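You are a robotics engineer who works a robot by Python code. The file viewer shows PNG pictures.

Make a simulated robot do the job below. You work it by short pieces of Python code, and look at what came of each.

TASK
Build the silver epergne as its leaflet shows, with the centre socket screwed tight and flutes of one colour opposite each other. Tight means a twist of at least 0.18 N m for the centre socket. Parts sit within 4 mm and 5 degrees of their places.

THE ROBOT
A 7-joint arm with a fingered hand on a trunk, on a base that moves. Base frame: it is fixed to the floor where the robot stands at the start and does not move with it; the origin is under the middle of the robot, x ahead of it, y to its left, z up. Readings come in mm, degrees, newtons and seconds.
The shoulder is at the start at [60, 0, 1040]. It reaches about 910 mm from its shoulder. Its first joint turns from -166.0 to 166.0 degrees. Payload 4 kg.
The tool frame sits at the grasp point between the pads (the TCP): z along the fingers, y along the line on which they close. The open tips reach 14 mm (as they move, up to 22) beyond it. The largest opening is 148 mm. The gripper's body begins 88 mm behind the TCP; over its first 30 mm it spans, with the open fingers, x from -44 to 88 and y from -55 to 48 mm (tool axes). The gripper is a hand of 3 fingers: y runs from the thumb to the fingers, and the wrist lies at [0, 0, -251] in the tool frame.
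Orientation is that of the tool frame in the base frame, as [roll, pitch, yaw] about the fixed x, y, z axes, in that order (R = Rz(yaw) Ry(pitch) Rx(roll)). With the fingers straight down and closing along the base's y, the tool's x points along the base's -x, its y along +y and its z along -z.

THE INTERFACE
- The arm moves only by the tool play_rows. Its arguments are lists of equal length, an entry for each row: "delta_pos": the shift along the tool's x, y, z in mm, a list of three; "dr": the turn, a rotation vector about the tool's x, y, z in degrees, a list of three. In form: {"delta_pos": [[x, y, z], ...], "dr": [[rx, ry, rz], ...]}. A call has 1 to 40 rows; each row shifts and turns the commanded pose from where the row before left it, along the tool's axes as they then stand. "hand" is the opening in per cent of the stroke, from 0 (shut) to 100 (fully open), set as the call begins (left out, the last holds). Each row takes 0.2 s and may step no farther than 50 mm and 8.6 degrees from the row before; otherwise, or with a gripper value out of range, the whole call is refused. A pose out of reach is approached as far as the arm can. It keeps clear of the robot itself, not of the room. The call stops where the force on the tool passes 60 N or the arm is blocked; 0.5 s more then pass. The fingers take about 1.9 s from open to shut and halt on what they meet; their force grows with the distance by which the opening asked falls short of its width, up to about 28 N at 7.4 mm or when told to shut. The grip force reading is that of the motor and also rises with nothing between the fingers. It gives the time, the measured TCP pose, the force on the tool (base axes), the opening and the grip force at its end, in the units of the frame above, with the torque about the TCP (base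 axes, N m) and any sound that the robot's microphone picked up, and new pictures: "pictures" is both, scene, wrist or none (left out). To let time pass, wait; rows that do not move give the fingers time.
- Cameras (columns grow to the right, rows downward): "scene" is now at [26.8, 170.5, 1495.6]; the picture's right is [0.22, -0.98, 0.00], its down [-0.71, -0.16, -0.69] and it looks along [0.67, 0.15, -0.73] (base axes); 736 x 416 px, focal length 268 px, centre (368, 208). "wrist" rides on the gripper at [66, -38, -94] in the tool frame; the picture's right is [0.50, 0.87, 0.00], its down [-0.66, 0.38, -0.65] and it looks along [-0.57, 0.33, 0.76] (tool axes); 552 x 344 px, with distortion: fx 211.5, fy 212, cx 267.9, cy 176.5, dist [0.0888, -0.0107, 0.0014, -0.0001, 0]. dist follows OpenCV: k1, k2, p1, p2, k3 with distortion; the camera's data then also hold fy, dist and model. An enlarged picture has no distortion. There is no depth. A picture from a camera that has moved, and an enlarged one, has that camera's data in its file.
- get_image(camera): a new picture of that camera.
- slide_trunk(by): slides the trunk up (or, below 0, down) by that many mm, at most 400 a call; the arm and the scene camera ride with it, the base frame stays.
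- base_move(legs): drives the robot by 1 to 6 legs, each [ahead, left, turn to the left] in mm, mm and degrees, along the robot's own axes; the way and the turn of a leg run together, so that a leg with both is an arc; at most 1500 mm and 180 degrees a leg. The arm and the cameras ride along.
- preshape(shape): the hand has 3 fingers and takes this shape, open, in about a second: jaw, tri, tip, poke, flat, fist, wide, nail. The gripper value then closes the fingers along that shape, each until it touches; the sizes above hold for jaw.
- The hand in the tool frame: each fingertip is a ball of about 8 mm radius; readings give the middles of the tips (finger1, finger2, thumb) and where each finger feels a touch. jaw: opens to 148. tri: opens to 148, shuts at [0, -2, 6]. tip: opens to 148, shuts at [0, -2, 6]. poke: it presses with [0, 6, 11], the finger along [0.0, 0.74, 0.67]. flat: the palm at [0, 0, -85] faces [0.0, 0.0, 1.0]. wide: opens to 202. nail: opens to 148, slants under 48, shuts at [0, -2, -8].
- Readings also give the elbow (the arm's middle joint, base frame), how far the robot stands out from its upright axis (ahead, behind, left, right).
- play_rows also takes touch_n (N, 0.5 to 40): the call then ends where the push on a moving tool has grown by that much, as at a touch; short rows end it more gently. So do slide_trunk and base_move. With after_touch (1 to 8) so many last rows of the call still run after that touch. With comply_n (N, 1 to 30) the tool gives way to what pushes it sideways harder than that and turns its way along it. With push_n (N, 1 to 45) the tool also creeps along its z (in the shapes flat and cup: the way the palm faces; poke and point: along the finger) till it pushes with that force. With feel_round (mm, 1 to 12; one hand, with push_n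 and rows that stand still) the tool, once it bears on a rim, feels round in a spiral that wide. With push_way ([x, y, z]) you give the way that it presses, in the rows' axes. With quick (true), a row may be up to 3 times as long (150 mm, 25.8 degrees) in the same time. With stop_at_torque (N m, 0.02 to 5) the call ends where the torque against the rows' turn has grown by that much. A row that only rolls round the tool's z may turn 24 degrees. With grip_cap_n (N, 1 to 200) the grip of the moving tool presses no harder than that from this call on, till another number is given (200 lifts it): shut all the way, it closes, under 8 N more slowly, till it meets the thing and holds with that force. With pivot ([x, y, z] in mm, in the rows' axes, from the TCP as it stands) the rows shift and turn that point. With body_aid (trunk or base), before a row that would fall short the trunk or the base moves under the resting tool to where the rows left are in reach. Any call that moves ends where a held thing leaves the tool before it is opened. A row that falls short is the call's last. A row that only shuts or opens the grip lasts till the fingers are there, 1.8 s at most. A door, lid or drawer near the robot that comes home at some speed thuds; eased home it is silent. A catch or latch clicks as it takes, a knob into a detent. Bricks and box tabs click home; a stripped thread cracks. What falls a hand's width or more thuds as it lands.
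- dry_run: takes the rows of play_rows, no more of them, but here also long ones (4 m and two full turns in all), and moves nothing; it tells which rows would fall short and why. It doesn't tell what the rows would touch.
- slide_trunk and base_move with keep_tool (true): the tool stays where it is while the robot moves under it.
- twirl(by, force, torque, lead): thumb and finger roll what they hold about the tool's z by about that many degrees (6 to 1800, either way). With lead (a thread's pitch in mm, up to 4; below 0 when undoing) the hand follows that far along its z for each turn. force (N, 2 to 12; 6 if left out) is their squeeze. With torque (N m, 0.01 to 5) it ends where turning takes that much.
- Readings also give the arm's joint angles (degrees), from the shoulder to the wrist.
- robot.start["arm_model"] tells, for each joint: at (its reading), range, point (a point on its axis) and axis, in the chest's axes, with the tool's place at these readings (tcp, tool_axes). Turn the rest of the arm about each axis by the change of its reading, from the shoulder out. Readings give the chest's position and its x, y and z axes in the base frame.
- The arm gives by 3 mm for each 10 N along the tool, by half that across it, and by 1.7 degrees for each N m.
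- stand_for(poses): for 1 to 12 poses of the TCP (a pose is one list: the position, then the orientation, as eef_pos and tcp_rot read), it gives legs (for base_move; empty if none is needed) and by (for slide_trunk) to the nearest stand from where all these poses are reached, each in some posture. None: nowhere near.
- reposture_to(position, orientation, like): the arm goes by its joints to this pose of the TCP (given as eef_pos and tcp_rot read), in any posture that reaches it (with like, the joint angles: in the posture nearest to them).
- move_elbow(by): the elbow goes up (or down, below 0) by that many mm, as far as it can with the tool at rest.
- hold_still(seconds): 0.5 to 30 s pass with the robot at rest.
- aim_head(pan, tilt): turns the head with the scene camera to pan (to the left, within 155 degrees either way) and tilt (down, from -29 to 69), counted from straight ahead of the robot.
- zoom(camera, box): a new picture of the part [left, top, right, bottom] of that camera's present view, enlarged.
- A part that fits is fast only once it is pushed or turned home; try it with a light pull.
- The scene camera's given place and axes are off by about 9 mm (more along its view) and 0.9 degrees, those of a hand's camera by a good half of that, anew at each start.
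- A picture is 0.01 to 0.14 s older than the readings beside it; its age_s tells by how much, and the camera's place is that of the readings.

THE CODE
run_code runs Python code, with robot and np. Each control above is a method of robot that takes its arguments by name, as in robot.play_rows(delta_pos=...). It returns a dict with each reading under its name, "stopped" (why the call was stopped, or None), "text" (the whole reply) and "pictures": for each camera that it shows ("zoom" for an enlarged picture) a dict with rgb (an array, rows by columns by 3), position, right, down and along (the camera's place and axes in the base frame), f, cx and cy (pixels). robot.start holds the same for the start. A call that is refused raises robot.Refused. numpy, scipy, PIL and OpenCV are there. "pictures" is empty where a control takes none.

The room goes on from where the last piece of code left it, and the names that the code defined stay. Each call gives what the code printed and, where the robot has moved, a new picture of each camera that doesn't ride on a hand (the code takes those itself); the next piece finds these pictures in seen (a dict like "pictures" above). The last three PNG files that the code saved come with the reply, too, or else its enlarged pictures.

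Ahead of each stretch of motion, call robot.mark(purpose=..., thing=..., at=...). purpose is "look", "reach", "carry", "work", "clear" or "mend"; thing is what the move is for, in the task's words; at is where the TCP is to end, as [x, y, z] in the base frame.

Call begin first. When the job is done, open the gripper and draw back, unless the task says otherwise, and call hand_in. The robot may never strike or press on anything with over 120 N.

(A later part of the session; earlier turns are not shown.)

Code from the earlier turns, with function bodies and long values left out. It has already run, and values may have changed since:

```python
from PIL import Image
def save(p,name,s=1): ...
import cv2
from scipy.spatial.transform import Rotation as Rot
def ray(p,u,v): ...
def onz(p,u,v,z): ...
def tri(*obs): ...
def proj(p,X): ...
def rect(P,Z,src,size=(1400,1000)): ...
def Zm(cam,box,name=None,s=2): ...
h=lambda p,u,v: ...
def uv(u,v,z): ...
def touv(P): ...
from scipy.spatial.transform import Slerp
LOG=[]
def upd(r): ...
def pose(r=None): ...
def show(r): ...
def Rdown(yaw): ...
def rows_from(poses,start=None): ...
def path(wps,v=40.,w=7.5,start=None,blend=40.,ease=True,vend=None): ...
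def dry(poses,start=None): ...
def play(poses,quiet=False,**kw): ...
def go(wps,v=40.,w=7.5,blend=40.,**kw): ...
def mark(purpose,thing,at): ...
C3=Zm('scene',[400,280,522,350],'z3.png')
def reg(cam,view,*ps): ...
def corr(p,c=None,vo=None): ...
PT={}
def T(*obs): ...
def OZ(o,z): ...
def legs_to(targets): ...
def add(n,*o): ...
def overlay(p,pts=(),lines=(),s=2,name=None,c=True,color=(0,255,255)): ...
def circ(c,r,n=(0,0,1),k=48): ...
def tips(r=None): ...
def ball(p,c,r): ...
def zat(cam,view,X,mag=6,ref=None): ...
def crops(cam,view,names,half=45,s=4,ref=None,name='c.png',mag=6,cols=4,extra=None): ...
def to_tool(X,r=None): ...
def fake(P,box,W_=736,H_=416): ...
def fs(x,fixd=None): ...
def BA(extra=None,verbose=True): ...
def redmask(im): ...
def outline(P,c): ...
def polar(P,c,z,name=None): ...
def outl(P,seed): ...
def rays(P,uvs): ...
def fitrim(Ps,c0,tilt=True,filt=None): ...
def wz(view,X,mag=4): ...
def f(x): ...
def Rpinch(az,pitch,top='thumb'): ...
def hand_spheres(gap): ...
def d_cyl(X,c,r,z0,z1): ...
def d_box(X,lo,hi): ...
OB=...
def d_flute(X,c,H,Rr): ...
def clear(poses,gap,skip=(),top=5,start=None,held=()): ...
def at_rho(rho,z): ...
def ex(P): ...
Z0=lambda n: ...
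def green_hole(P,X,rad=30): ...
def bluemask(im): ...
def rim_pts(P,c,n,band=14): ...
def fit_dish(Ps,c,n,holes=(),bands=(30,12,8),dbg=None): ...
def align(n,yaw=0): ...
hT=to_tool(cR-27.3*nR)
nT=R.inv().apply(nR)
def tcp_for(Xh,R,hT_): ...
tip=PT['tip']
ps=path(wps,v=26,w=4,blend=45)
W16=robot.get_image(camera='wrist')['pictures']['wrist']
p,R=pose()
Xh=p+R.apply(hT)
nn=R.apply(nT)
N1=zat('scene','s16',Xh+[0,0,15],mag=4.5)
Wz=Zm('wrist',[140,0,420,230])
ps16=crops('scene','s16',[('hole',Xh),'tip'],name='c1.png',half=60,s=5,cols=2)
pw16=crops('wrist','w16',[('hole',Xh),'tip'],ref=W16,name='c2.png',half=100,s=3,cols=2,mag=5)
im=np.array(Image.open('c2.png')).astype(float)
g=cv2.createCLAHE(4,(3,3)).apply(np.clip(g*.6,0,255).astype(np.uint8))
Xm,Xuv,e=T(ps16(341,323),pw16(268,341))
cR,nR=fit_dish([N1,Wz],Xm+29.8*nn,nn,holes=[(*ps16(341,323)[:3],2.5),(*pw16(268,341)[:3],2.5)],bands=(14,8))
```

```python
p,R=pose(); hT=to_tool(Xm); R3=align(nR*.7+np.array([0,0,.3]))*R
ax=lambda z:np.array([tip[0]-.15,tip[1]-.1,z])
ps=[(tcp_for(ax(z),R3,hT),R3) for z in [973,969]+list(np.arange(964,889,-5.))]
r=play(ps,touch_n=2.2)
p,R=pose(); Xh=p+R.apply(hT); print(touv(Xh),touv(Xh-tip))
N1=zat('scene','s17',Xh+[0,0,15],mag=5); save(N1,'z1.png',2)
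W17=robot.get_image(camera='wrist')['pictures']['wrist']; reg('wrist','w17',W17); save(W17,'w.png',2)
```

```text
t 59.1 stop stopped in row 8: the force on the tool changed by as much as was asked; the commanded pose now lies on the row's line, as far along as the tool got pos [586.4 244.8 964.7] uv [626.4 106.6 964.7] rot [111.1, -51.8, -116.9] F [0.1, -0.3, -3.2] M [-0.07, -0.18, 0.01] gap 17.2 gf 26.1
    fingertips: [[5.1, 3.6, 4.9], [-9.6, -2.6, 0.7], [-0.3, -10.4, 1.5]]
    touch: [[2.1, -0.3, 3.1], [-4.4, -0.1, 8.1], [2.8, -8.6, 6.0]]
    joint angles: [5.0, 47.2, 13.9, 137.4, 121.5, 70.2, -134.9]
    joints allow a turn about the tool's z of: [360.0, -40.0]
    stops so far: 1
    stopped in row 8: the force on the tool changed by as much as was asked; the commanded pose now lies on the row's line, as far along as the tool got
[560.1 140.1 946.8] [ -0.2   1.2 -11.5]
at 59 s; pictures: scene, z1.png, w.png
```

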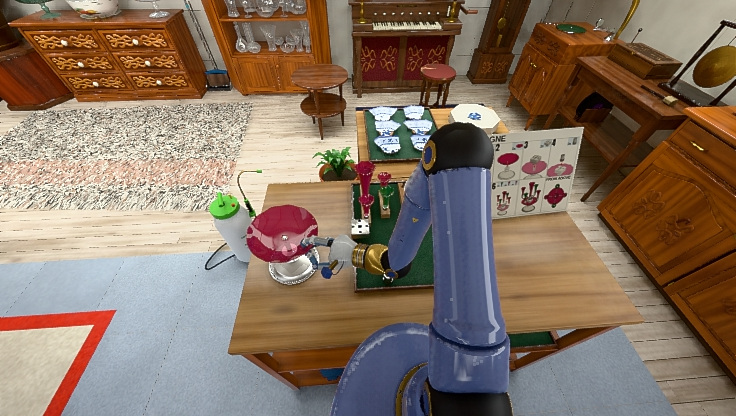

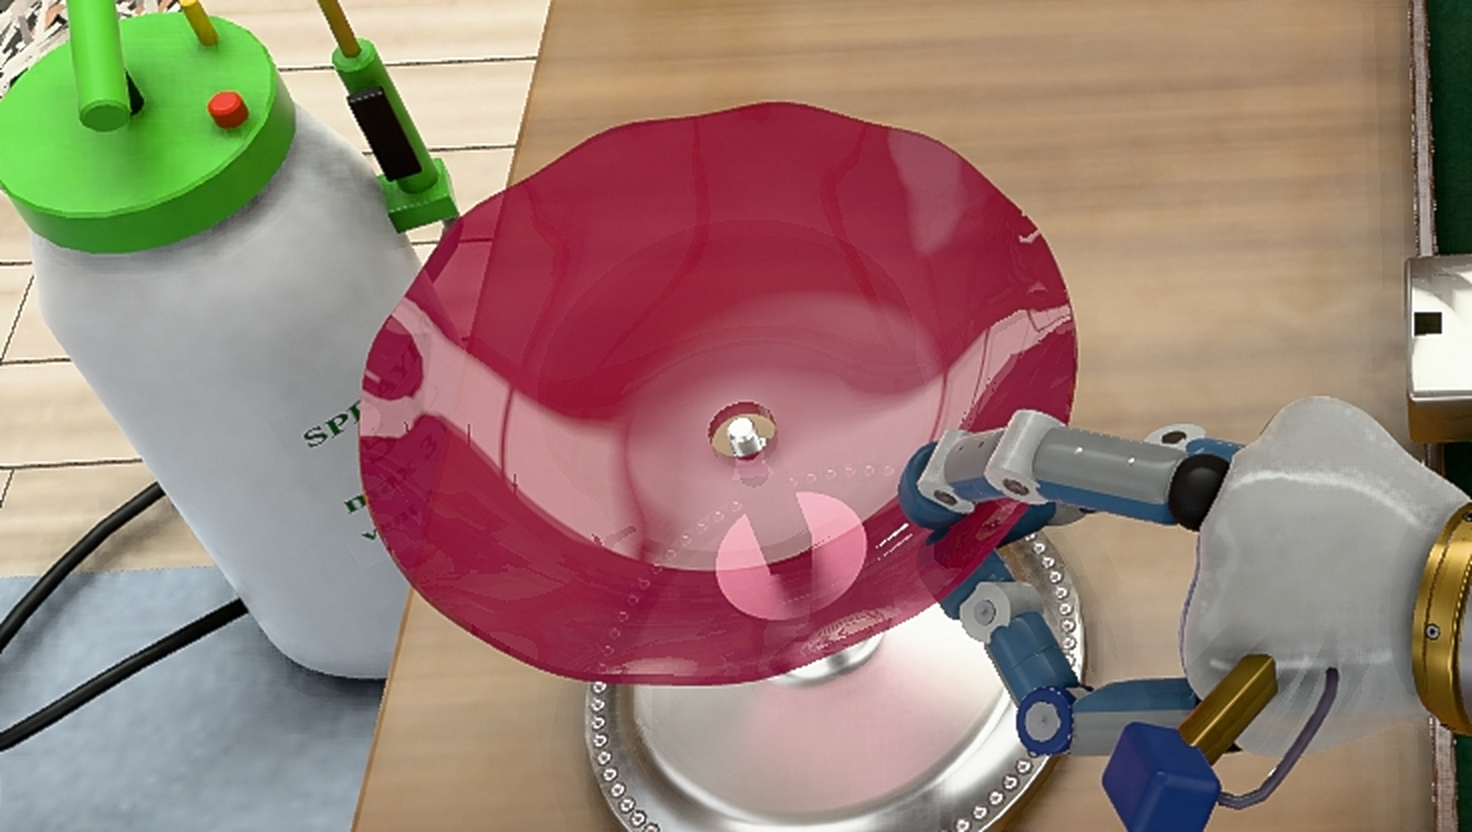

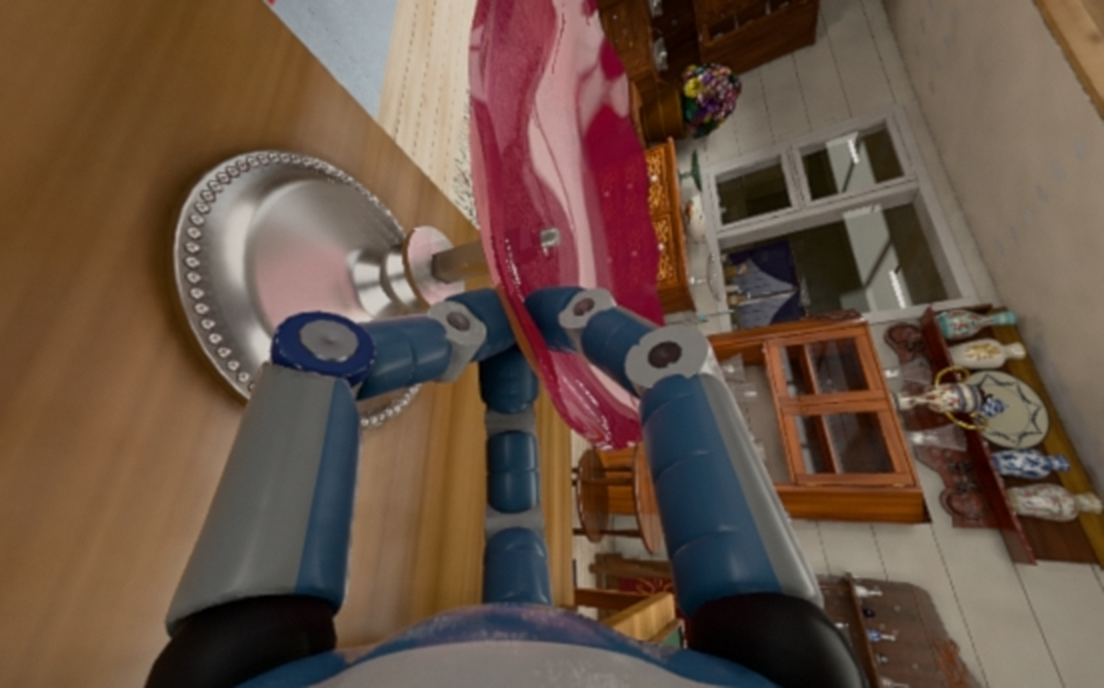

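```python
ps17=crops('scene','s17',[('hole',Xh+[0,0,5])],name='c1.png',half=50,s=6,cols=1)
pw17=crops('wrist','w17',[('hole',Xh+[0,0,5])],ref=W17,name='c2.png',half=130,s=3,cols=1,mag=5)
Wz=Zm('wrist',[140,0,420,230]); reg('wrist','w17',Wz)
cR,nR=fit_dish([N1,Wz],Xh+[0,0,35],np.array([.08,-.05,1]),bands=(25,14,8),dbg=['z1.png'])
```

```text
dish rim c [561.4 139.6 983.6] tilt uv [ 4.1 -1.2] hole [559.5 140.1 956.3] n pts [74, 61] med 0.61
at 59 s; pictures: c1.png, c2.png, z1.png
```

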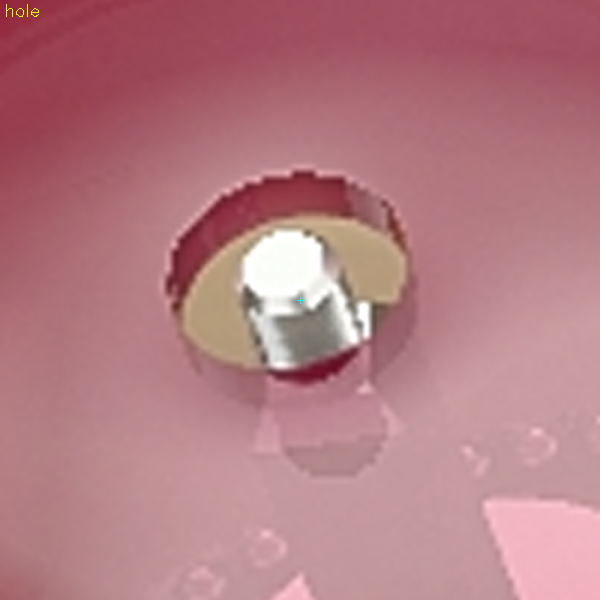

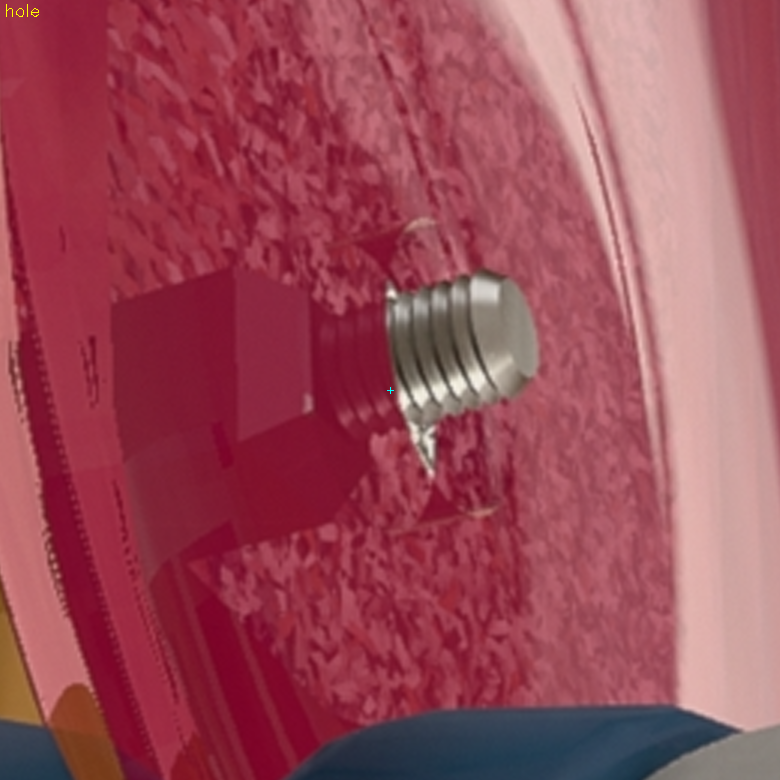

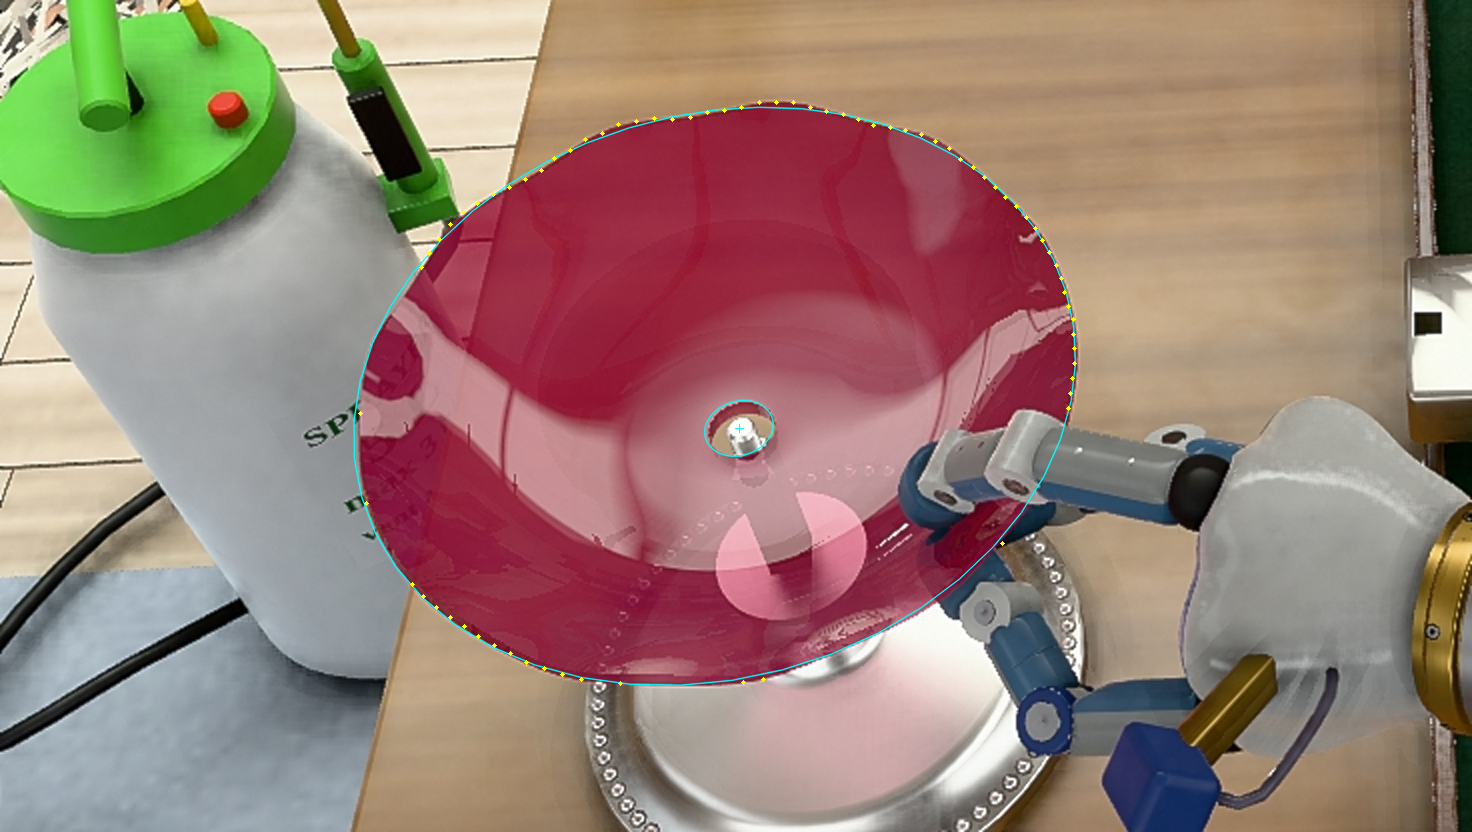

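```python
Xm,Xuv,e=T(ps17(294,290),pw17(411,375)); Xt,Xtuv,e2=T(ps17(284,261),pw17(518,327)); print(Xuv,e,Xtuv,e2,'diff',touv(Xm-Xt))
p,R=pose(); hT=to_tool(Xm); R3=align(nR*.8+np.array([0,0,.2]))*R; Rh=Slerp([0,1],Rot.concatenate([R,R3]))(.5)
ax=lambda z:np.array([Xt[0]-.1,Xt[1]-.05,z])
ps=[(tcp_for(ax(Xm[2]),Rh,hT),Rh),(tcp_for(ax(Xm[2]-1),R3,hT),R3)]+[(tcp_for(ax(z),R3,hT),R3) for z in [950,947,944,941,938]+list(np.arange(933,887,-5.))]
r=play(ps,touch_n=2.2)
p,R=pose(); Xh=p+R.apply(hT); print(touv(Xh),touv(Xh-Xt))
N1=zat('scene','s18',Xh+[0,0,15],mag=5); save(N1,'z1.png',2)
W18=robot.get_image(camera='wrist')['pictures']['wrist']; reg('wrist','w18',W18); save(W18,'w.png',2)
```

```text
[559.9 139.8 953.5] [0.2 0.2] [561.5 136.6 961.9] [0.2 0.2] diff [-1.6  3.2 -8.5]
t 60.8 stop stopped in row 6: the force on the tool changed by as much as was asked; the commanded pose now lies on the row's line, as far along as the tool got pos [587.4 240.5 964.4] uv [626.4 102.2 964.4] rot [115.9, -50.5, -120.5] F [2.6, -0.6, -1.4] M [-0.03, -0.2, 0.04] gap 17.7 gf 26.1
    fingertips: [[5.1, 3.3, 3.9], [-9.6, -2.6, 0.7], [-0.3, -10.4, 1.5]]
    touch: [[2.2, 0.0, 2.1], [-3.7, 0.5, 7.4], [2.8, -8.3, 3.3]]
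    joint angles: [3.9, 44.5, 13.7, 138.5, 122.9, 66.9, -133.9]
    joints allow a turn about the tool's z of: [360.0, -80.0]
    stops so far: 1
    stopped in row 6: the force on the tool changed by as much as was asked; the commanded pose now lies on the row's line, as far along as the tool got
[560.6 135.  949. ] [ -0.9  -1.6 -12.9]
at 61 s; pictures: scene, z1.png, w.png
```

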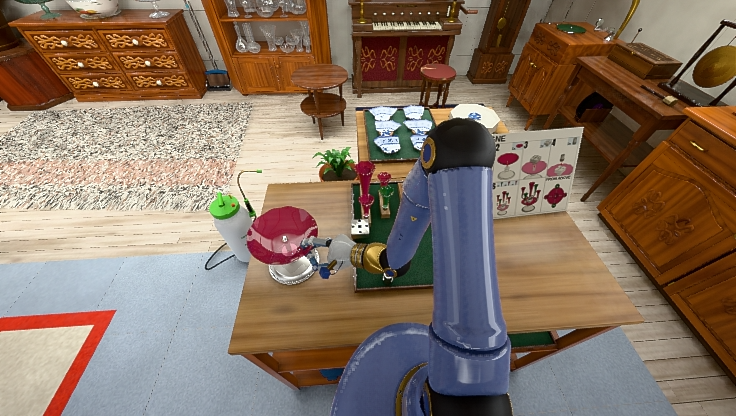

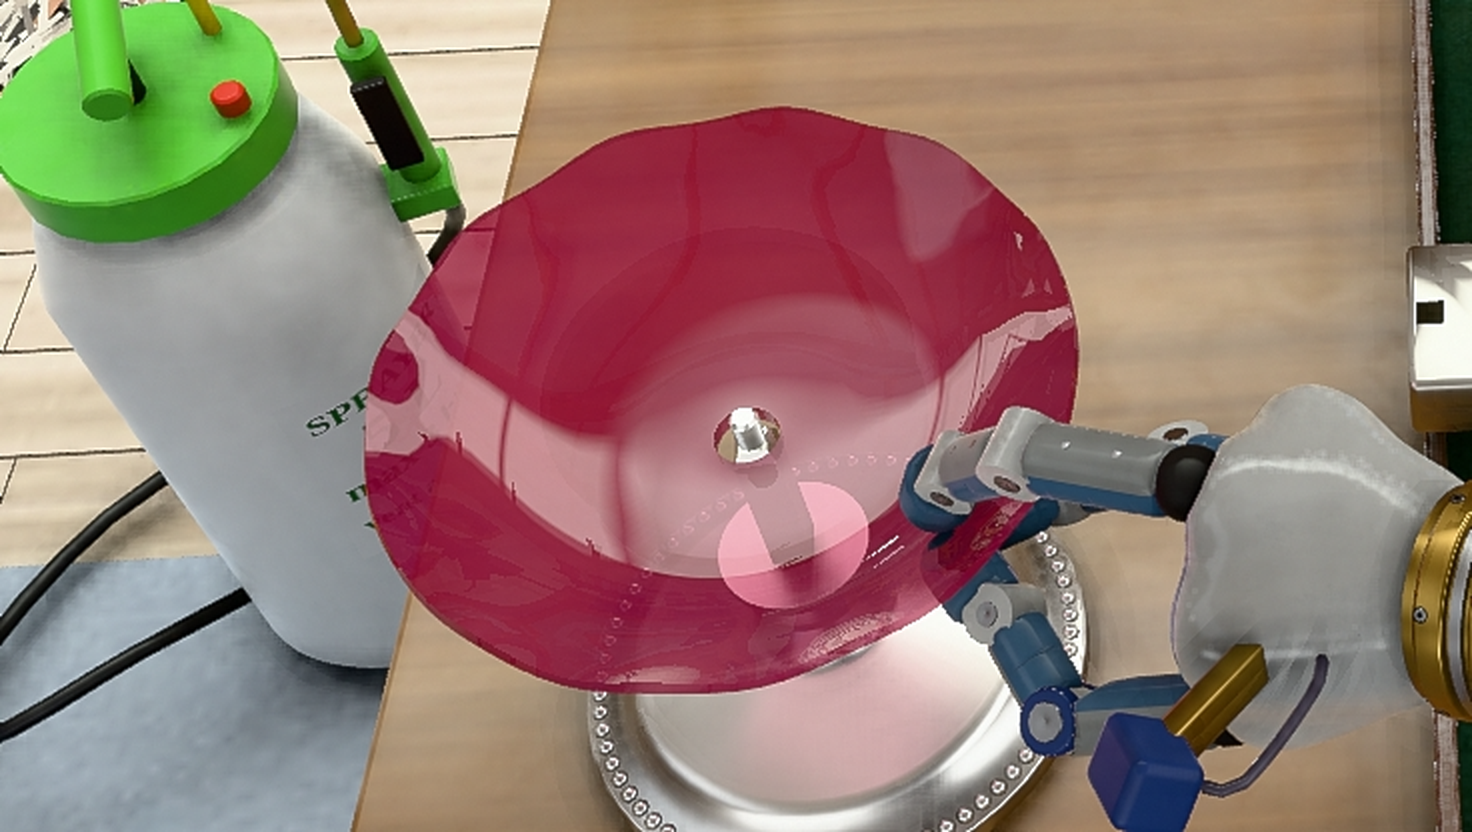

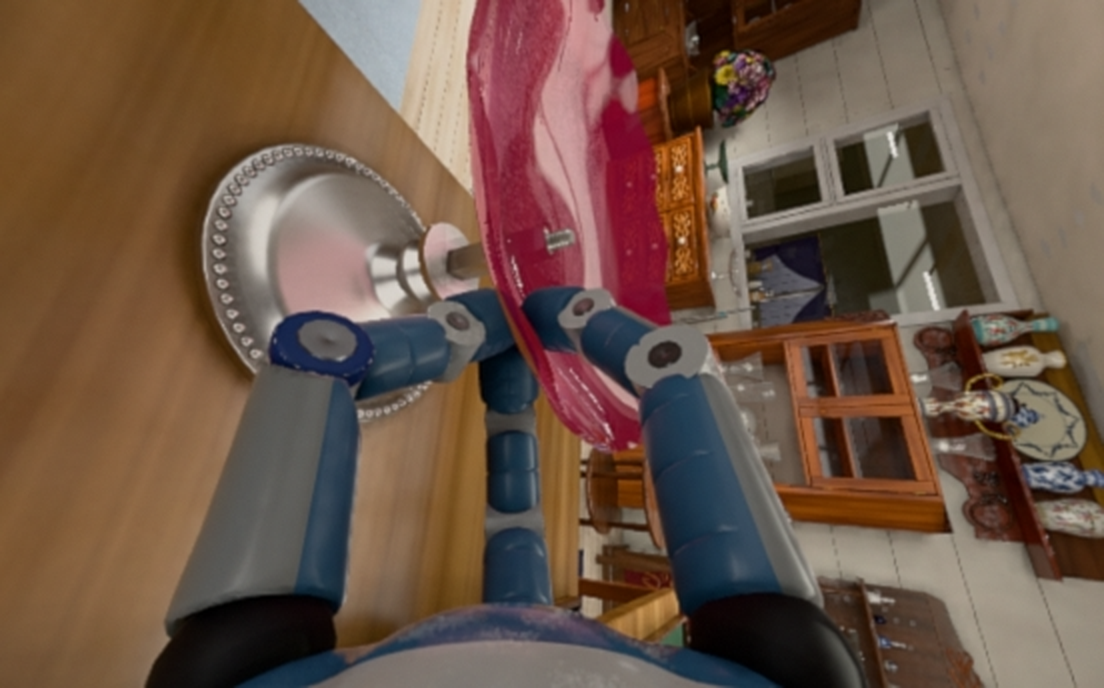

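```python
ps18=crops('scene','s18',['tip','collar'],name='c1.png',half=50,s=6,cols=2)
pw18=crops('wrist','w18',['tip','collar'],ref=W18,name='c2.png',half=130,s=2,cols=2,mag=5)
overlay(W18,[tip,PT['collar']],[circ([*tip[:2],819],71),circ(PT['collar'],22)],name='w.png')
print(LOG[-1]['chest position'],LOG[-2]['chest position'],LOG[-3]['chest position'],LOG[-1]['robot x, y, heading'])
for P,r_ in((W16,LOG[-3]),(W17,LOG[-2]),(W18,LOG[-1])): print(to_tool(P['position'],r_),P['age_s'],r_['time'])
```

```text
[954.0, -118.5, 1139.0] [953.7, -118.4, 1139.0] [953.8, -118.5, 1139.0] [957.3, -117.8, 104.3]
[ 66.6 -38.6 -94.3] 0.013 57.0
[ 67.  -38.5 -94.3] 0.032 59.1
[ 67.2 -38.7 -93.9] 0.026 60.8
at 61 s; pictures: c1.png, c2.png, w.png
```

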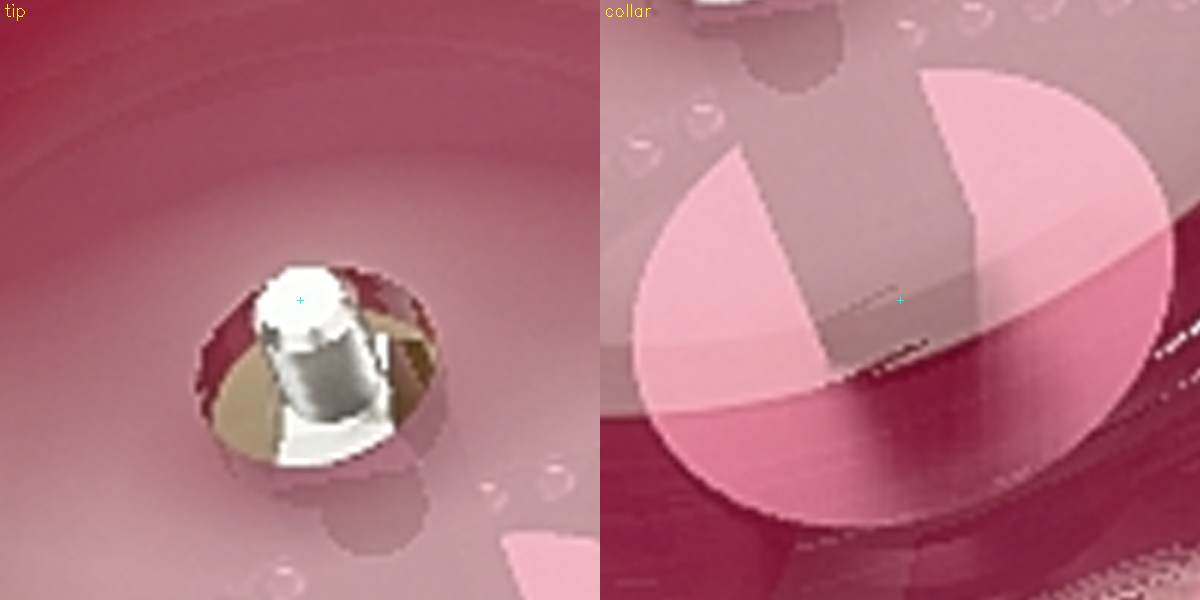

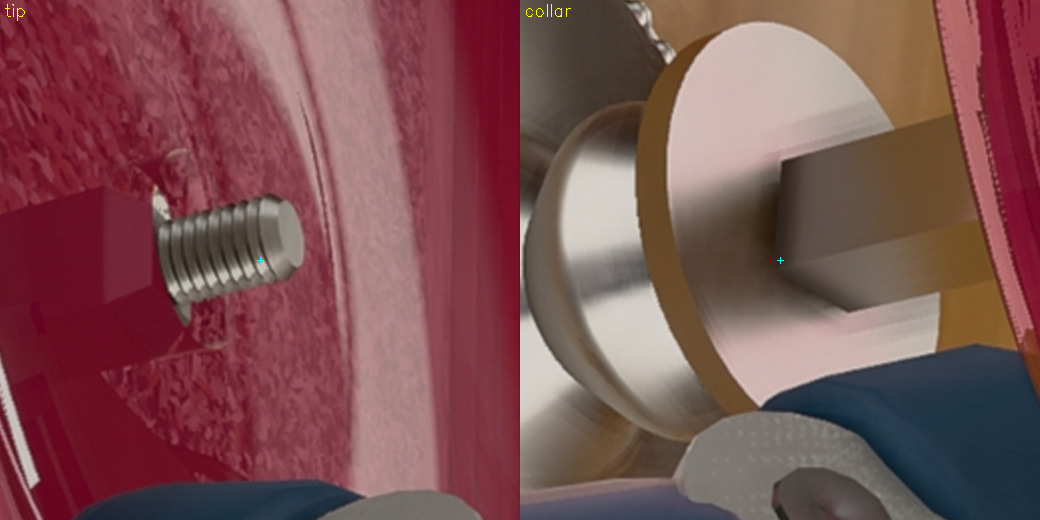

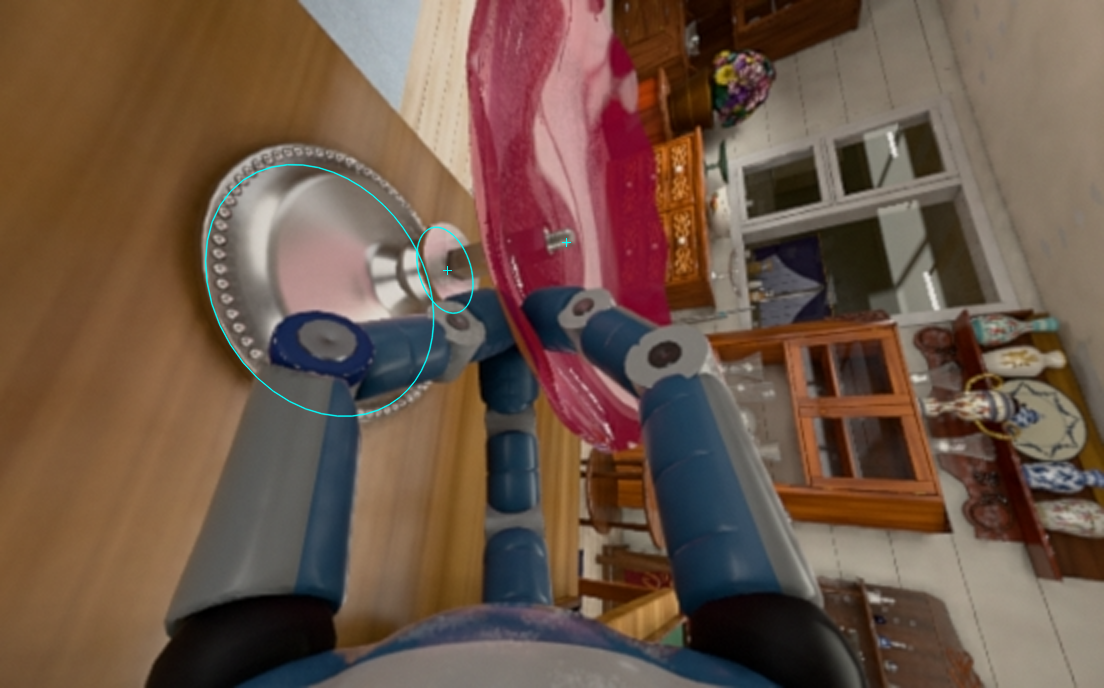

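```python
Xm,Xuv,e=T(ps18(324,388),pw18(169,257)); Xt,Xtuv,e2=T(ps18(303,298),pw18(288,234)); print(Xuv,e,Xtuv,e2,'diff',touv(Xm-Xt))
print('collar',T(ps18(903,297),pw18(810,232)))
Wz=Zm('wrist',[140,0,420,230]); reg('wrist','w18',Wz)
cR,nR=fit_dish([N1,Wz],Xm+[0,0,30],np.array([.0,.0,1]),bands=(25,14,8))
```

```text
[560.9 135.2 951.3] [0.3 0.3] [561.7 135.5 962.9] [0.5 0.5] diff [ -0.8  -0.3 -11.5]
collar (array([518.5, 256. , 900.3]), array([562.8, 132.8, 900.3]), array([0.3, 0.3]))
dish rim c [561.2 135.4 981. ] tilt uv [ 2.6 -1.2] hole [560.  136.  953.7] n pts [78, 63] med 0.64
at 61 s; pictures: 228_zoom.png
```

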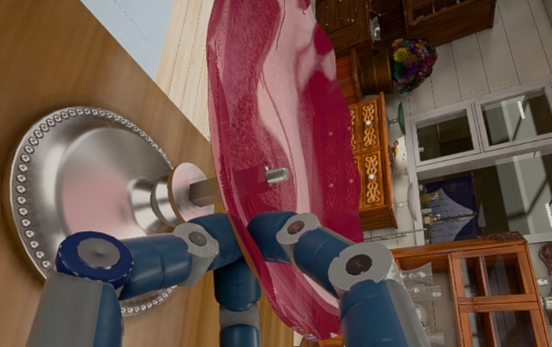

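```python
p,R=pose(); hT=to_tool(Xm); R3=align(nR*.5+np.array([0,0,.5]))*R
c0=Xm+uv(1.3,-.3,0); ax=lambda dz:c0+[0,0,-dz]
ps=[(tcp_for(ax(z),R3,hT),R3) for z in [0,2,4.5,7,10]+list(np.arange(14,66,5.))]
r=play(ps,touch_n=3)
p,R=pose(); Xh=p+R.apply(hT); print(touv(Xh),touv(Xh-Xt))
N1=zat('scene','s19',Xh+[0,0,15],mag=5); save(N1,'z1.png',2)
W19=robot.get_image(camera='wrist')['pictures']['wrist']; reg('wrist','w19',W19); save(W19,'w.png',2)
```

```text
t 64.6 stop stopped in row 16: the force on the tool changed by as much as was asked; the commanded pose now lies on the row's line, as far along as the tool got pos [588.4 241.7 910.6] uv [627.7 103.1 910.6] rot [117.7, -49.9, -122.0] F [0.6, 0.9, -0.9] M [-0.04, -0.07, -0.01] gap 18.1 gf 25.9
    fingertips: [[5.1, 3.3, 3.9], [-8.9, -1.1, 0.5], [-0.1, -11.0, 1.2]]
    touch: [[3.0, 0.0, 3.0], [-4.0, 0.5, 6.5], [3.1, -6.9, 2.2]]
    joint angles: [2.3, 54.3, 11.5, 134.5, 123.6, 68.8, -139.3]
    joints allow a turn about the tool's z of: [360.0, -80.0]
    stops so far: 1
    stopped in row 16: the force on the tool changed by as much as was asked; the commanded pose now lies on the row's line, as far along as the tool got
[562.5 136.2 895.9] [  0.8   0.7 -67. ]
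at 65 s; pictures: scene, z1.png, w.png
```

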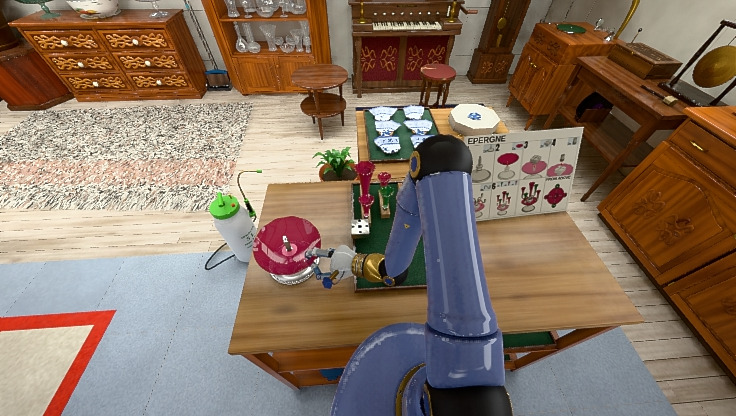

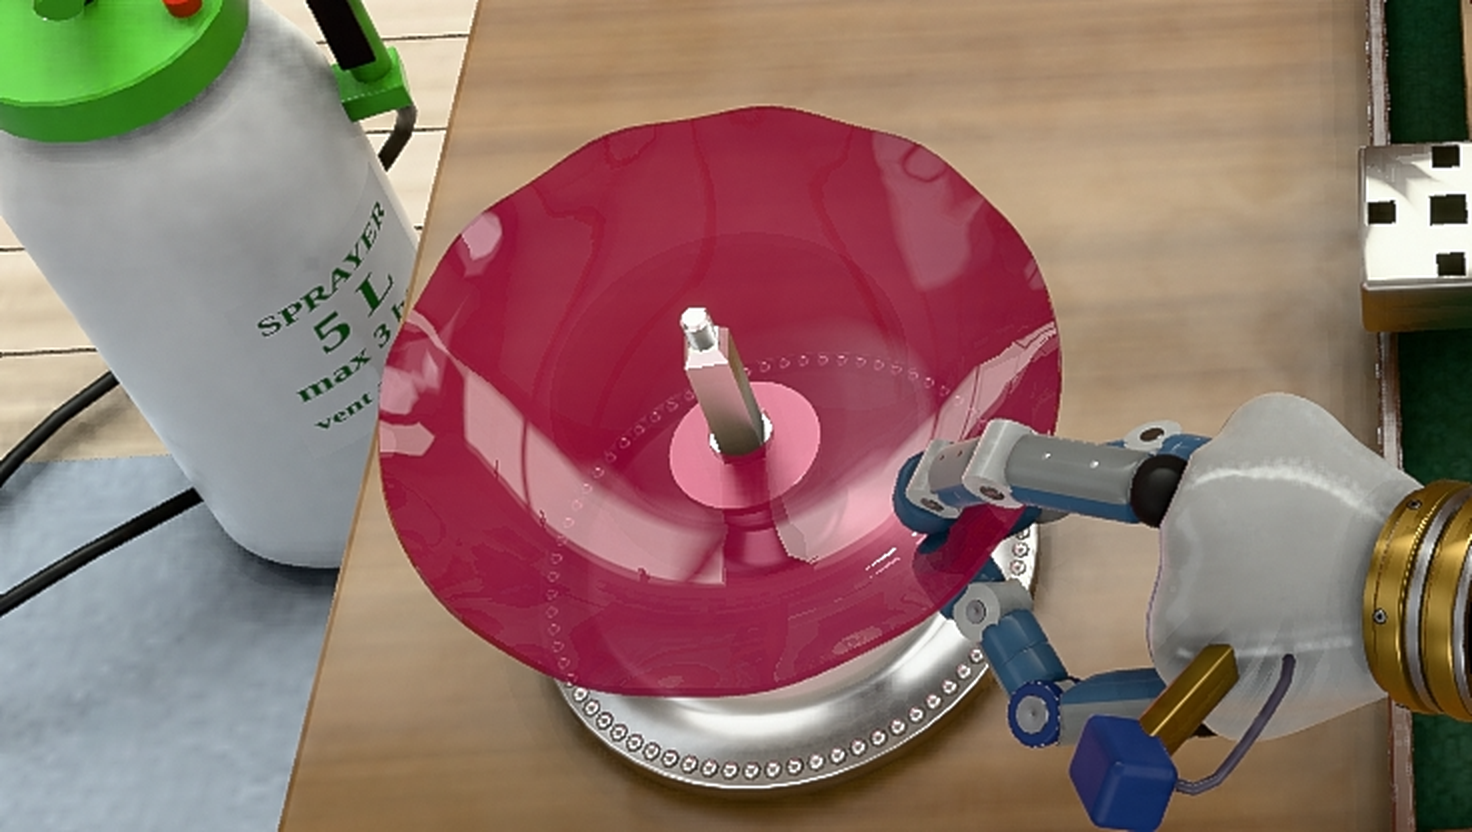

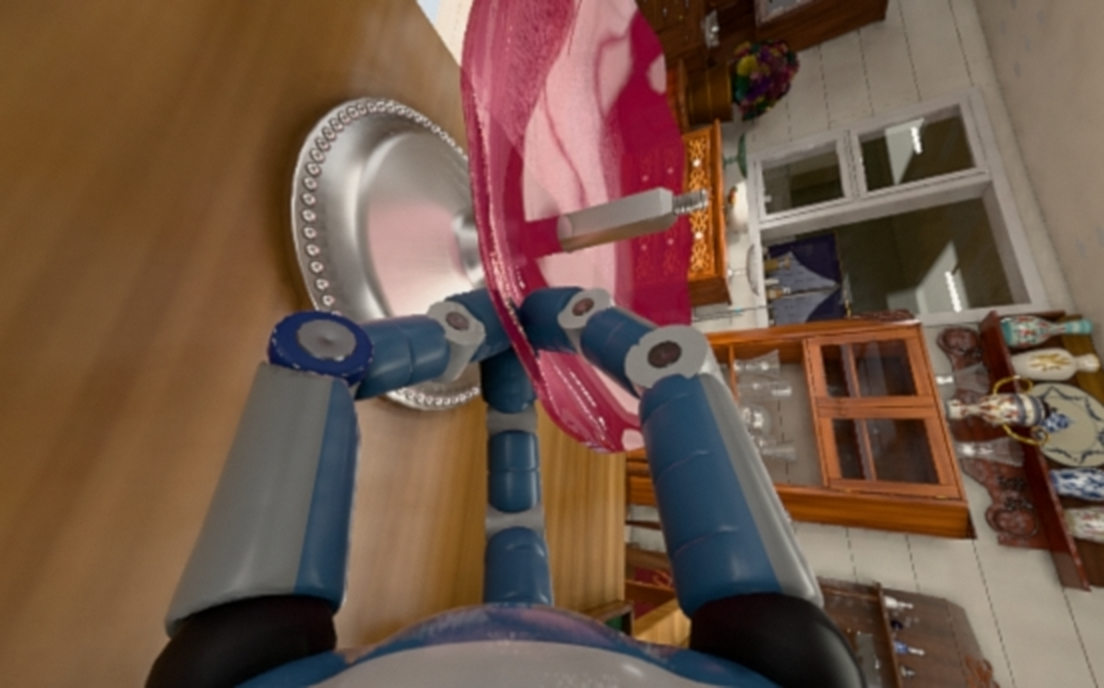

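```python
S19=robot.get_image(camera='scene')['pictures']['scene']; reg('scene','s19',S19)
O1=Zm('scene',[315,155,437,224],'z1.png'); reg('scene','s19',O1)
PT['hub']=uv(773,229,875.3)
ph=crops('scene','s19',['hub'],ref=S19,name='c1.png',half=80,s=5,cols=1)
pt19=crops('scene','s19',['tip'],ref=S19,name='c2.png',half=80,s=5,cols=1)
```

```text
at 65 s; pictures: z1.png, c1.png, c2.png
```

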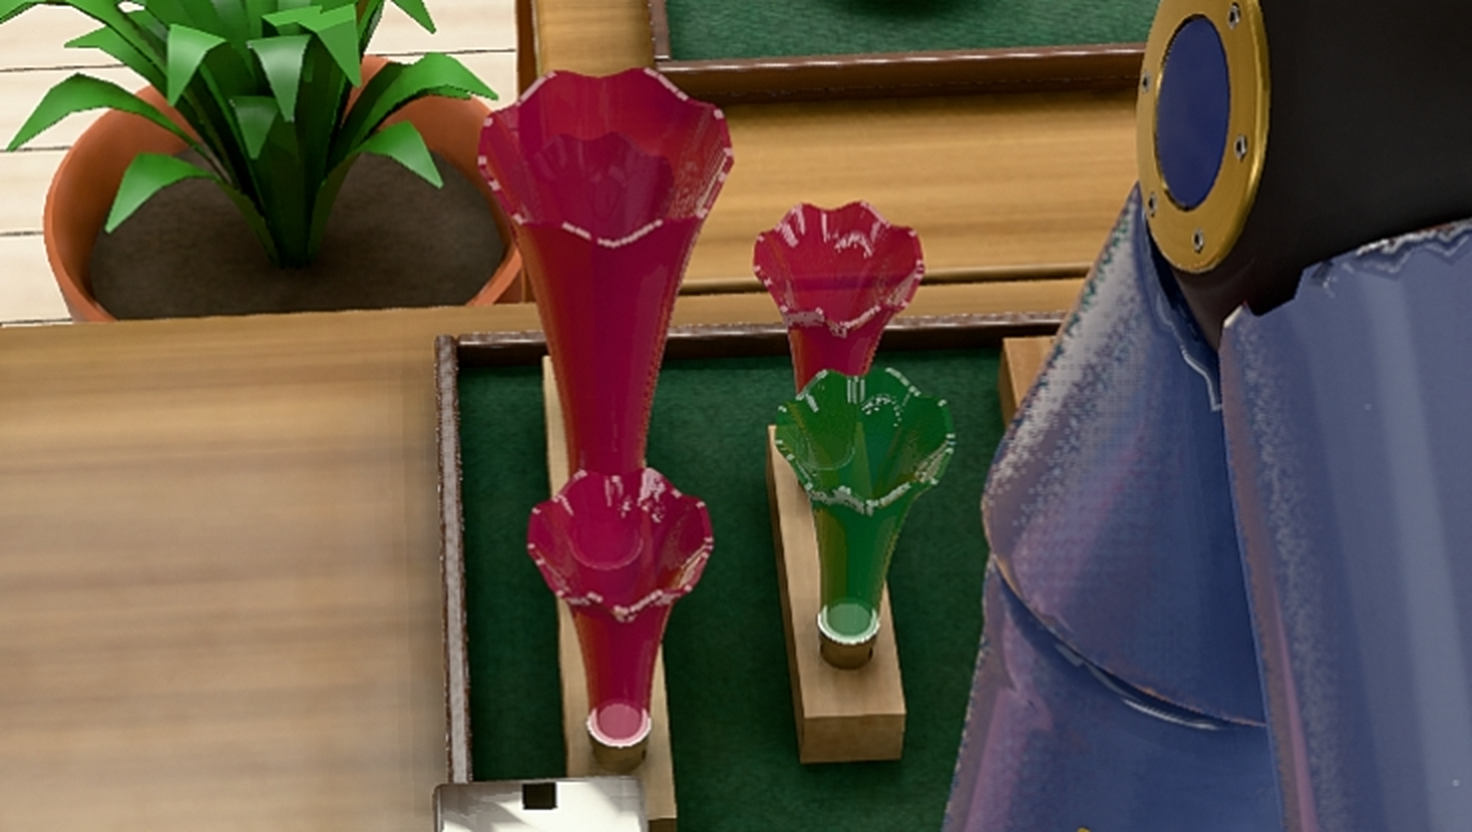

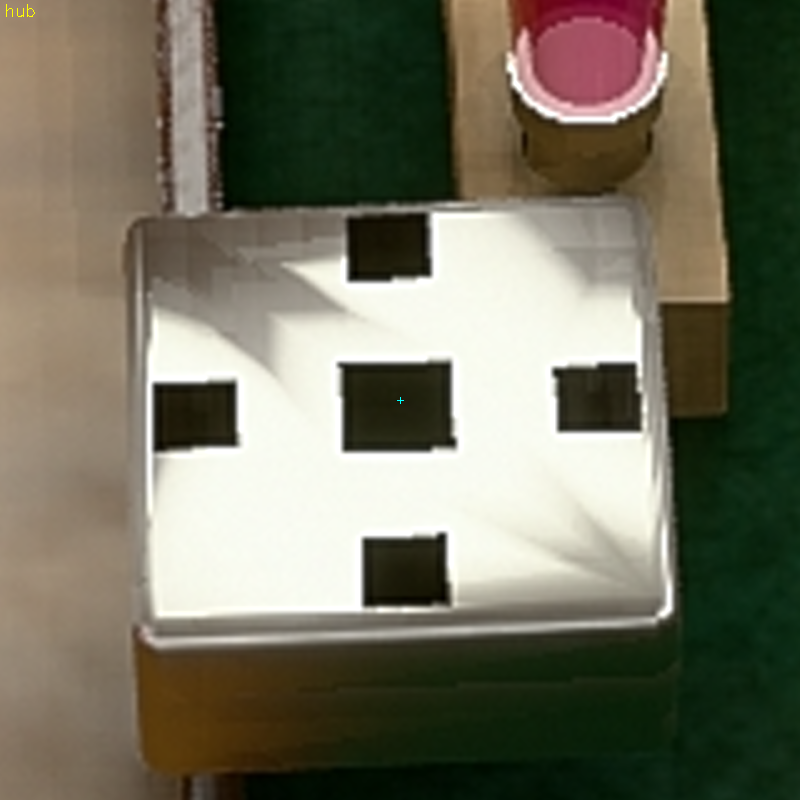

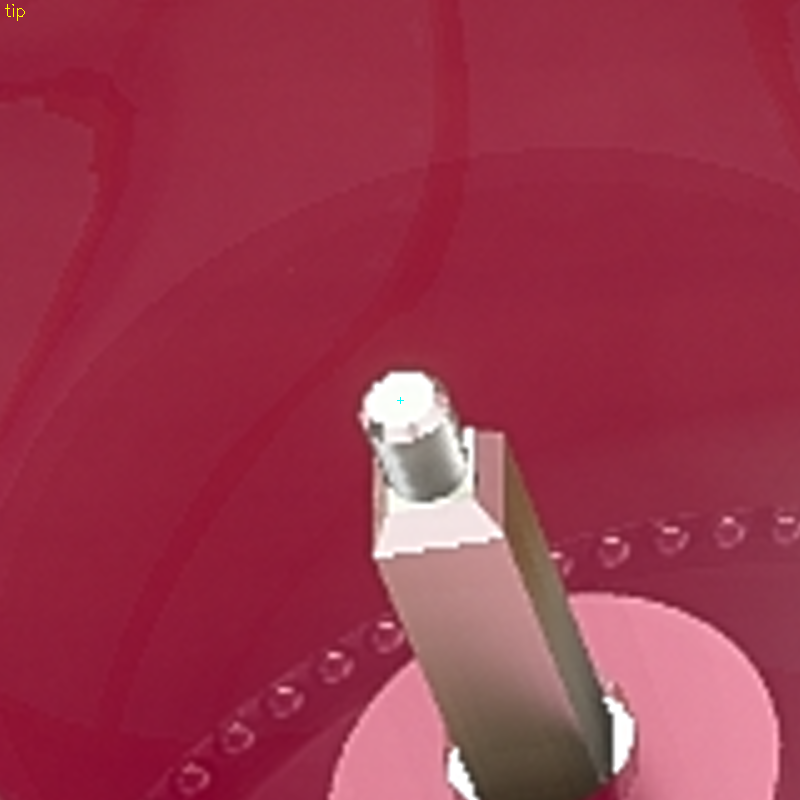

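```python
zt=875.5
hp={k:OZ(ph(*v),zt) for k,v in dict(C=(398,406),N=(196,415),F=(598,398),L=(389,247),R=(406,571)).items()}
print({k:touv(v) for k,v in hp.items()})
ang=lambda d:np.degrees(np.arctan2(d[1],d[0]))
yawHub=(ang(hp['F']-hp['N'])+ang(hp['L']-hp['R'])-90)/2; print('hub yaw',ang(hp['F']-hp['N']),ang(hp['L']-hp['R'])-90)
print('hub corners',[touv(OZ(ph(*v),zt-1)-hp['C']) for v in [(127,215),(645,195),(677,618),(138,640)]],'hole',[touv(OZ(ph(*v),zt)-hp['C']) for v in [(340,363),(452,360),(456,450),(343,451),(556,368),(640,364),(643,430),(559,432)]])
sc=[OZ(pt19(*v),941) for v in [(375,557),(503,537),(503,433)]]; print([touv(x-tip) for x in sc],ang(sc[1]-sc[0]),ang(sc[2]-sc[1])-90)
sc=[OZ(h(C3,*v),941) for v in [(839,102),(849,162),(914,167)]]; print([touv(x-tip) for x in sc],ang(sc[0]-sc[1]),ang(sc[1]-sc[2])-90)
PT['hub']=hp['C']
def on_vertical(o,c):
    O,d=ray(corr(o[0]),o[1],o[2]); t=((np.array(c)-O)[:2]@d[:2])/(d[:2]@d[:2]); X=O+t*d; return X
zf=PT['fR1_0'][2]
PT['fR1']=OZ(h(O1,619,727),zf); PT['fG2']=OZ(h(O1,849,626),zf); sh=(PT['fR1']-PT['fR1_0']+PT['fG2']-PT['fG2_0'])/2; print('tray shift',touv(PT['fR1']-PT['fR1_0']),touv(PT['fG2']-PT['fG2_0']))
for k in('fG1','fBig','fR2','cup1','cup2','cup3','cup4','sock'): PT[k]=PT[k+'_0']+sh
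for k,(c,l,rr) in dict(fR1=((621,541),528,713),fG2=((865,439),775,956),fR2=((839,265),753,926),fBig=((606,155),479,734)).items():
    X=on_vertical(h(O1,*c),PT[k]); print(k,touv(PT[k]),'rim z',X[2],'off',touv(X-PT[k])[:2],'dia',np.linalg.norm(OZ(h(O1,l,c[1]),X[2])-OZ(h(O1,rr,c[1]),X[2])))
```

```text
{'C': array([772.8, 228. , 875.5]), 'N': array([750.7, 227.9, 875.5]), 'F': array([794.6, 228.1, 875.5]), 'L': array([772.5, 250. , 875.5]), 'R': array([772.9, 206. , 875.5])}
hub yaw 13.343507788667905 13.47097205640128
hub corners [array([-29.2,  28.6,  -1. ]), array([28.5, 28.7, -1. ]), array([ 28.9, -28.8,  -1. ]), array([-28.7, -29. ,  -1. ])] hole [array([-6.1,  6.2,  0. ]), array([6.1, 6. , 0. ]), array([ 6.1, -6.2,  0. ]), array([-6.2, -5.8,  0. ]), array([17.5,  4.4,  0. ]), array([26.7,  4.5,  0. ]), array([26.5, -4.5,  0. ]), array([17.4, -4.3,  0. ])]
[array([ -5.4,  -5.7, -17.4]), array([  6.3,  -4. , -17.4]), array([  4.6,   7.9, -17.4])] 21.2179023636376 20.911472432996263
[array([  6.4,   5.7, -17.4]), array([ -5.4,   4.1, -17.4]), array([ -3.5,  -7.4, -17.4])] 20.524524666037326 22.281866368300086
tray shift [-1.2  3.6  0. ] [-1.3  3.1  0.5]
fR1 [796.6 285.8 859.9] rim z 939.1349960959435 off [ 0.2 -0. ] dia 49.622363884534586
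fG2 [866.2 321.  859.9] rim z 938.9336765950719 off [-0.2  0. ] dia 50.047748179662825
fR2 [865.5 391.1 860.5] rim z 939.185586288931 off [-0.2  0. ] dia 50.256320078600005
fBig [795.6 355.2 860.7] rim z 1014.6284363329764 off [ 0.2 -0. ] dia 67.4222889666035
at 65 s; pictures: none, as the robot has not moved
```

```python
for k in('fG1','fR1','fG2','fR2'): OB[k]=(lambda c:lambda X:d_flute(X,c,82,25))(PT[k].copy())
OB['fBig']=(lambda c:lambda X:d_flute(X,c,158,34))(PT['fBig'].copy())
OB['dish']=lambda X:np.minimum(d_cyl(X,tip,95,914,927),np.minimum(d_cyl(X,tip,75,903,914),d_cyl(X,tip,55,891,903)))
OB['hub']=lambda X:d_box(X,[744,199,850],[801.6,257,875.5])
OB['rack1']=lambda X:d_box(X,[780,258,826],[812,452,847])
p,R=pose(); out=(p-tip)*[1,1,0]; out/=np.linalg.norm(out)
Rhub=Rdown(yawHub+90); gH=PT['hub']+uv(5,0,-6)
Rm=Slerp([0,1],Rot.concatenate([R,Rhub]))
psA=[(p,R),(p,R),(p+out*6,R),(p+out*20+[0,0,1],R),(p+out*40+[0,0,4],R)]
ps=path([(p+out*62+[0,0,22],Rm(.08)),(uv(745,120,985),Rm(.62)),(uv(776,195,965),Rm(.95)),(gH+uv(0,-8,45),Rhub)],v=30,w=8.3,blend=30,start=psA[-1])
print(len(psA+ps),dry(psA+ps)); clear(psA[3:]+ps,88,start=psA[2],top=7)
ps2=path([(gH+uv(0,-2,22),Rhub),(gH,Rhub)],v=12,start=ps[-1]); clear(ps2,88,start=ps[-1])
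```

```text
21 every row is in reach
fingertips at the last pose, as now bent (base frame): [[706.0, 383.0, 911.0], [706.0, 398.0, 915.0], [718.0, 391.0, 914.0]]
clear [((14.3, 'f2', 18), 'fR1'), ((15.1, 'f2', 1), 'dish'), ((21.5, 'palm', 2), 'plate'), ((25.4, 'f2', 18), 'hub'), ((38.0, 'th', 1), 'foot'), ((49.3, 'f1', 1), 'stem'), ((55.4, 'palm', 18), 'fBig')]
clear [((6.2, 'f2', 4), 'hub'), ((8.2, 'f2', 6), 'fR1'), ((19.0, 'f1', 6), 'trayN'), ((24.5, 'f2', 6), 'rack1'), ((28.5, 'f1', 6), 'trayfloor')]
at 65 s; pictures: scene
```

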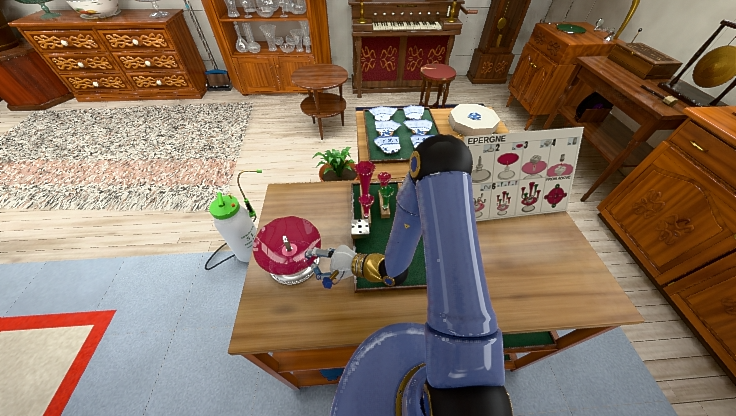

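```python
mark('clear','dish',p+out*55+[0,0,10])
r=play(psA+[(p+out*55+[0,0,12],Rm(.04))],hand=43.5)
mark('reach','hub',gH)
ps=path([(uv(745,120,985),Rm(.62)),(uv(776,195,965),Rm(.95)),(gH+uv(0,-6,42),Rhub)],v=32,w=8.4,blend=30)
clear(ps,88); r=play(ps)
W20=robot.get_image(camera='wrist')['pictures']['wrist']; reg('wrist','w20',W20); 
def sq(c,half,yaw,z=0): 
    return np.array(c)+Rot.from_euler('z',yaw,degrees=True).apply([[half,half,z],[-half,half,z],[-half,-half,z],[half,-half,z],[half,half,z]])
def hub_lines(c,yaw,Rt=None):
    L=[sq([0,0,0],6.15,yaw)]+[sq(Rot.from_euler('z',yaw+a,degrees=True).apply([22,0,0]),4.5,yaw) for a in(0,90,180,270)]
    return [np.array(c)+(l if Rt is None else Rt.apply(l)) for l in L]
Wz=zat('wrist','w20',PT['hub'],2.6,W20); overlay(Wz,[],hub_lines(PT['hub'],yawHub),name='z1.png'); save(W20,'w.png',2)
N1=zat('scene','s20',tip-[0,0,40],mag=5); overlay(N1,[tip],[circ([*tip[:2],923.2],94.3)],name='z2.png')
```

```text
t 67.7 stop None pos [641.7 227.9 924.1] uv [676.5  77.7 924.1] rot [120.6, -47.0, -121.5] F [-0.9, 0.0, -1.3] M [-0.01, 0.0, 0.0] gap 87.8 gf 0.1
    fingertips: [[44.8, 26.0, 6.2], [-44.3, 26.8, 5.7], [0.2, -51.9, 5.4]]
    joint angles: [6.3, 48.6, 6.0, 140.5, 114.4, 69.0, -139.5]
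    joints allow a turn about the tool's z of: [360.0, -40.0]
    stops so far: 1
clear [((13.7, 'f2', 15), 'fR1'), ((23.1, 'f2', 15), 'hub'), ((31.7, 'palm', 1), 'plate'), ((33.7, 'f2', 1), 'dish'), ((53.5, 'palm', 15), 'fBig')]
t 71.2 stop None pos [708.1 390.  909.2] uv [777.7 220.7 909.2] rot [179.9, 0.0, -76.7] F [0.8, -0.6, -0.3] M [0.01, 0.02, 0.0] gap 87.8 gf 0.1
    fingertips: [[44.8, 26.0, 6.2], [-44.3, 26.8, 5.7], [0.2, -51.9, 5.4]]
    joint angles: [-24.5, 43.1, -16.3, 93.3, 15.6, 45.9, -87.5]
    joints allow a turn about the tool's z of: [290.0, -140.0]
    stops so far: 1
at 71 s; pictures: scene, z1.png, w.png, z2.png
```

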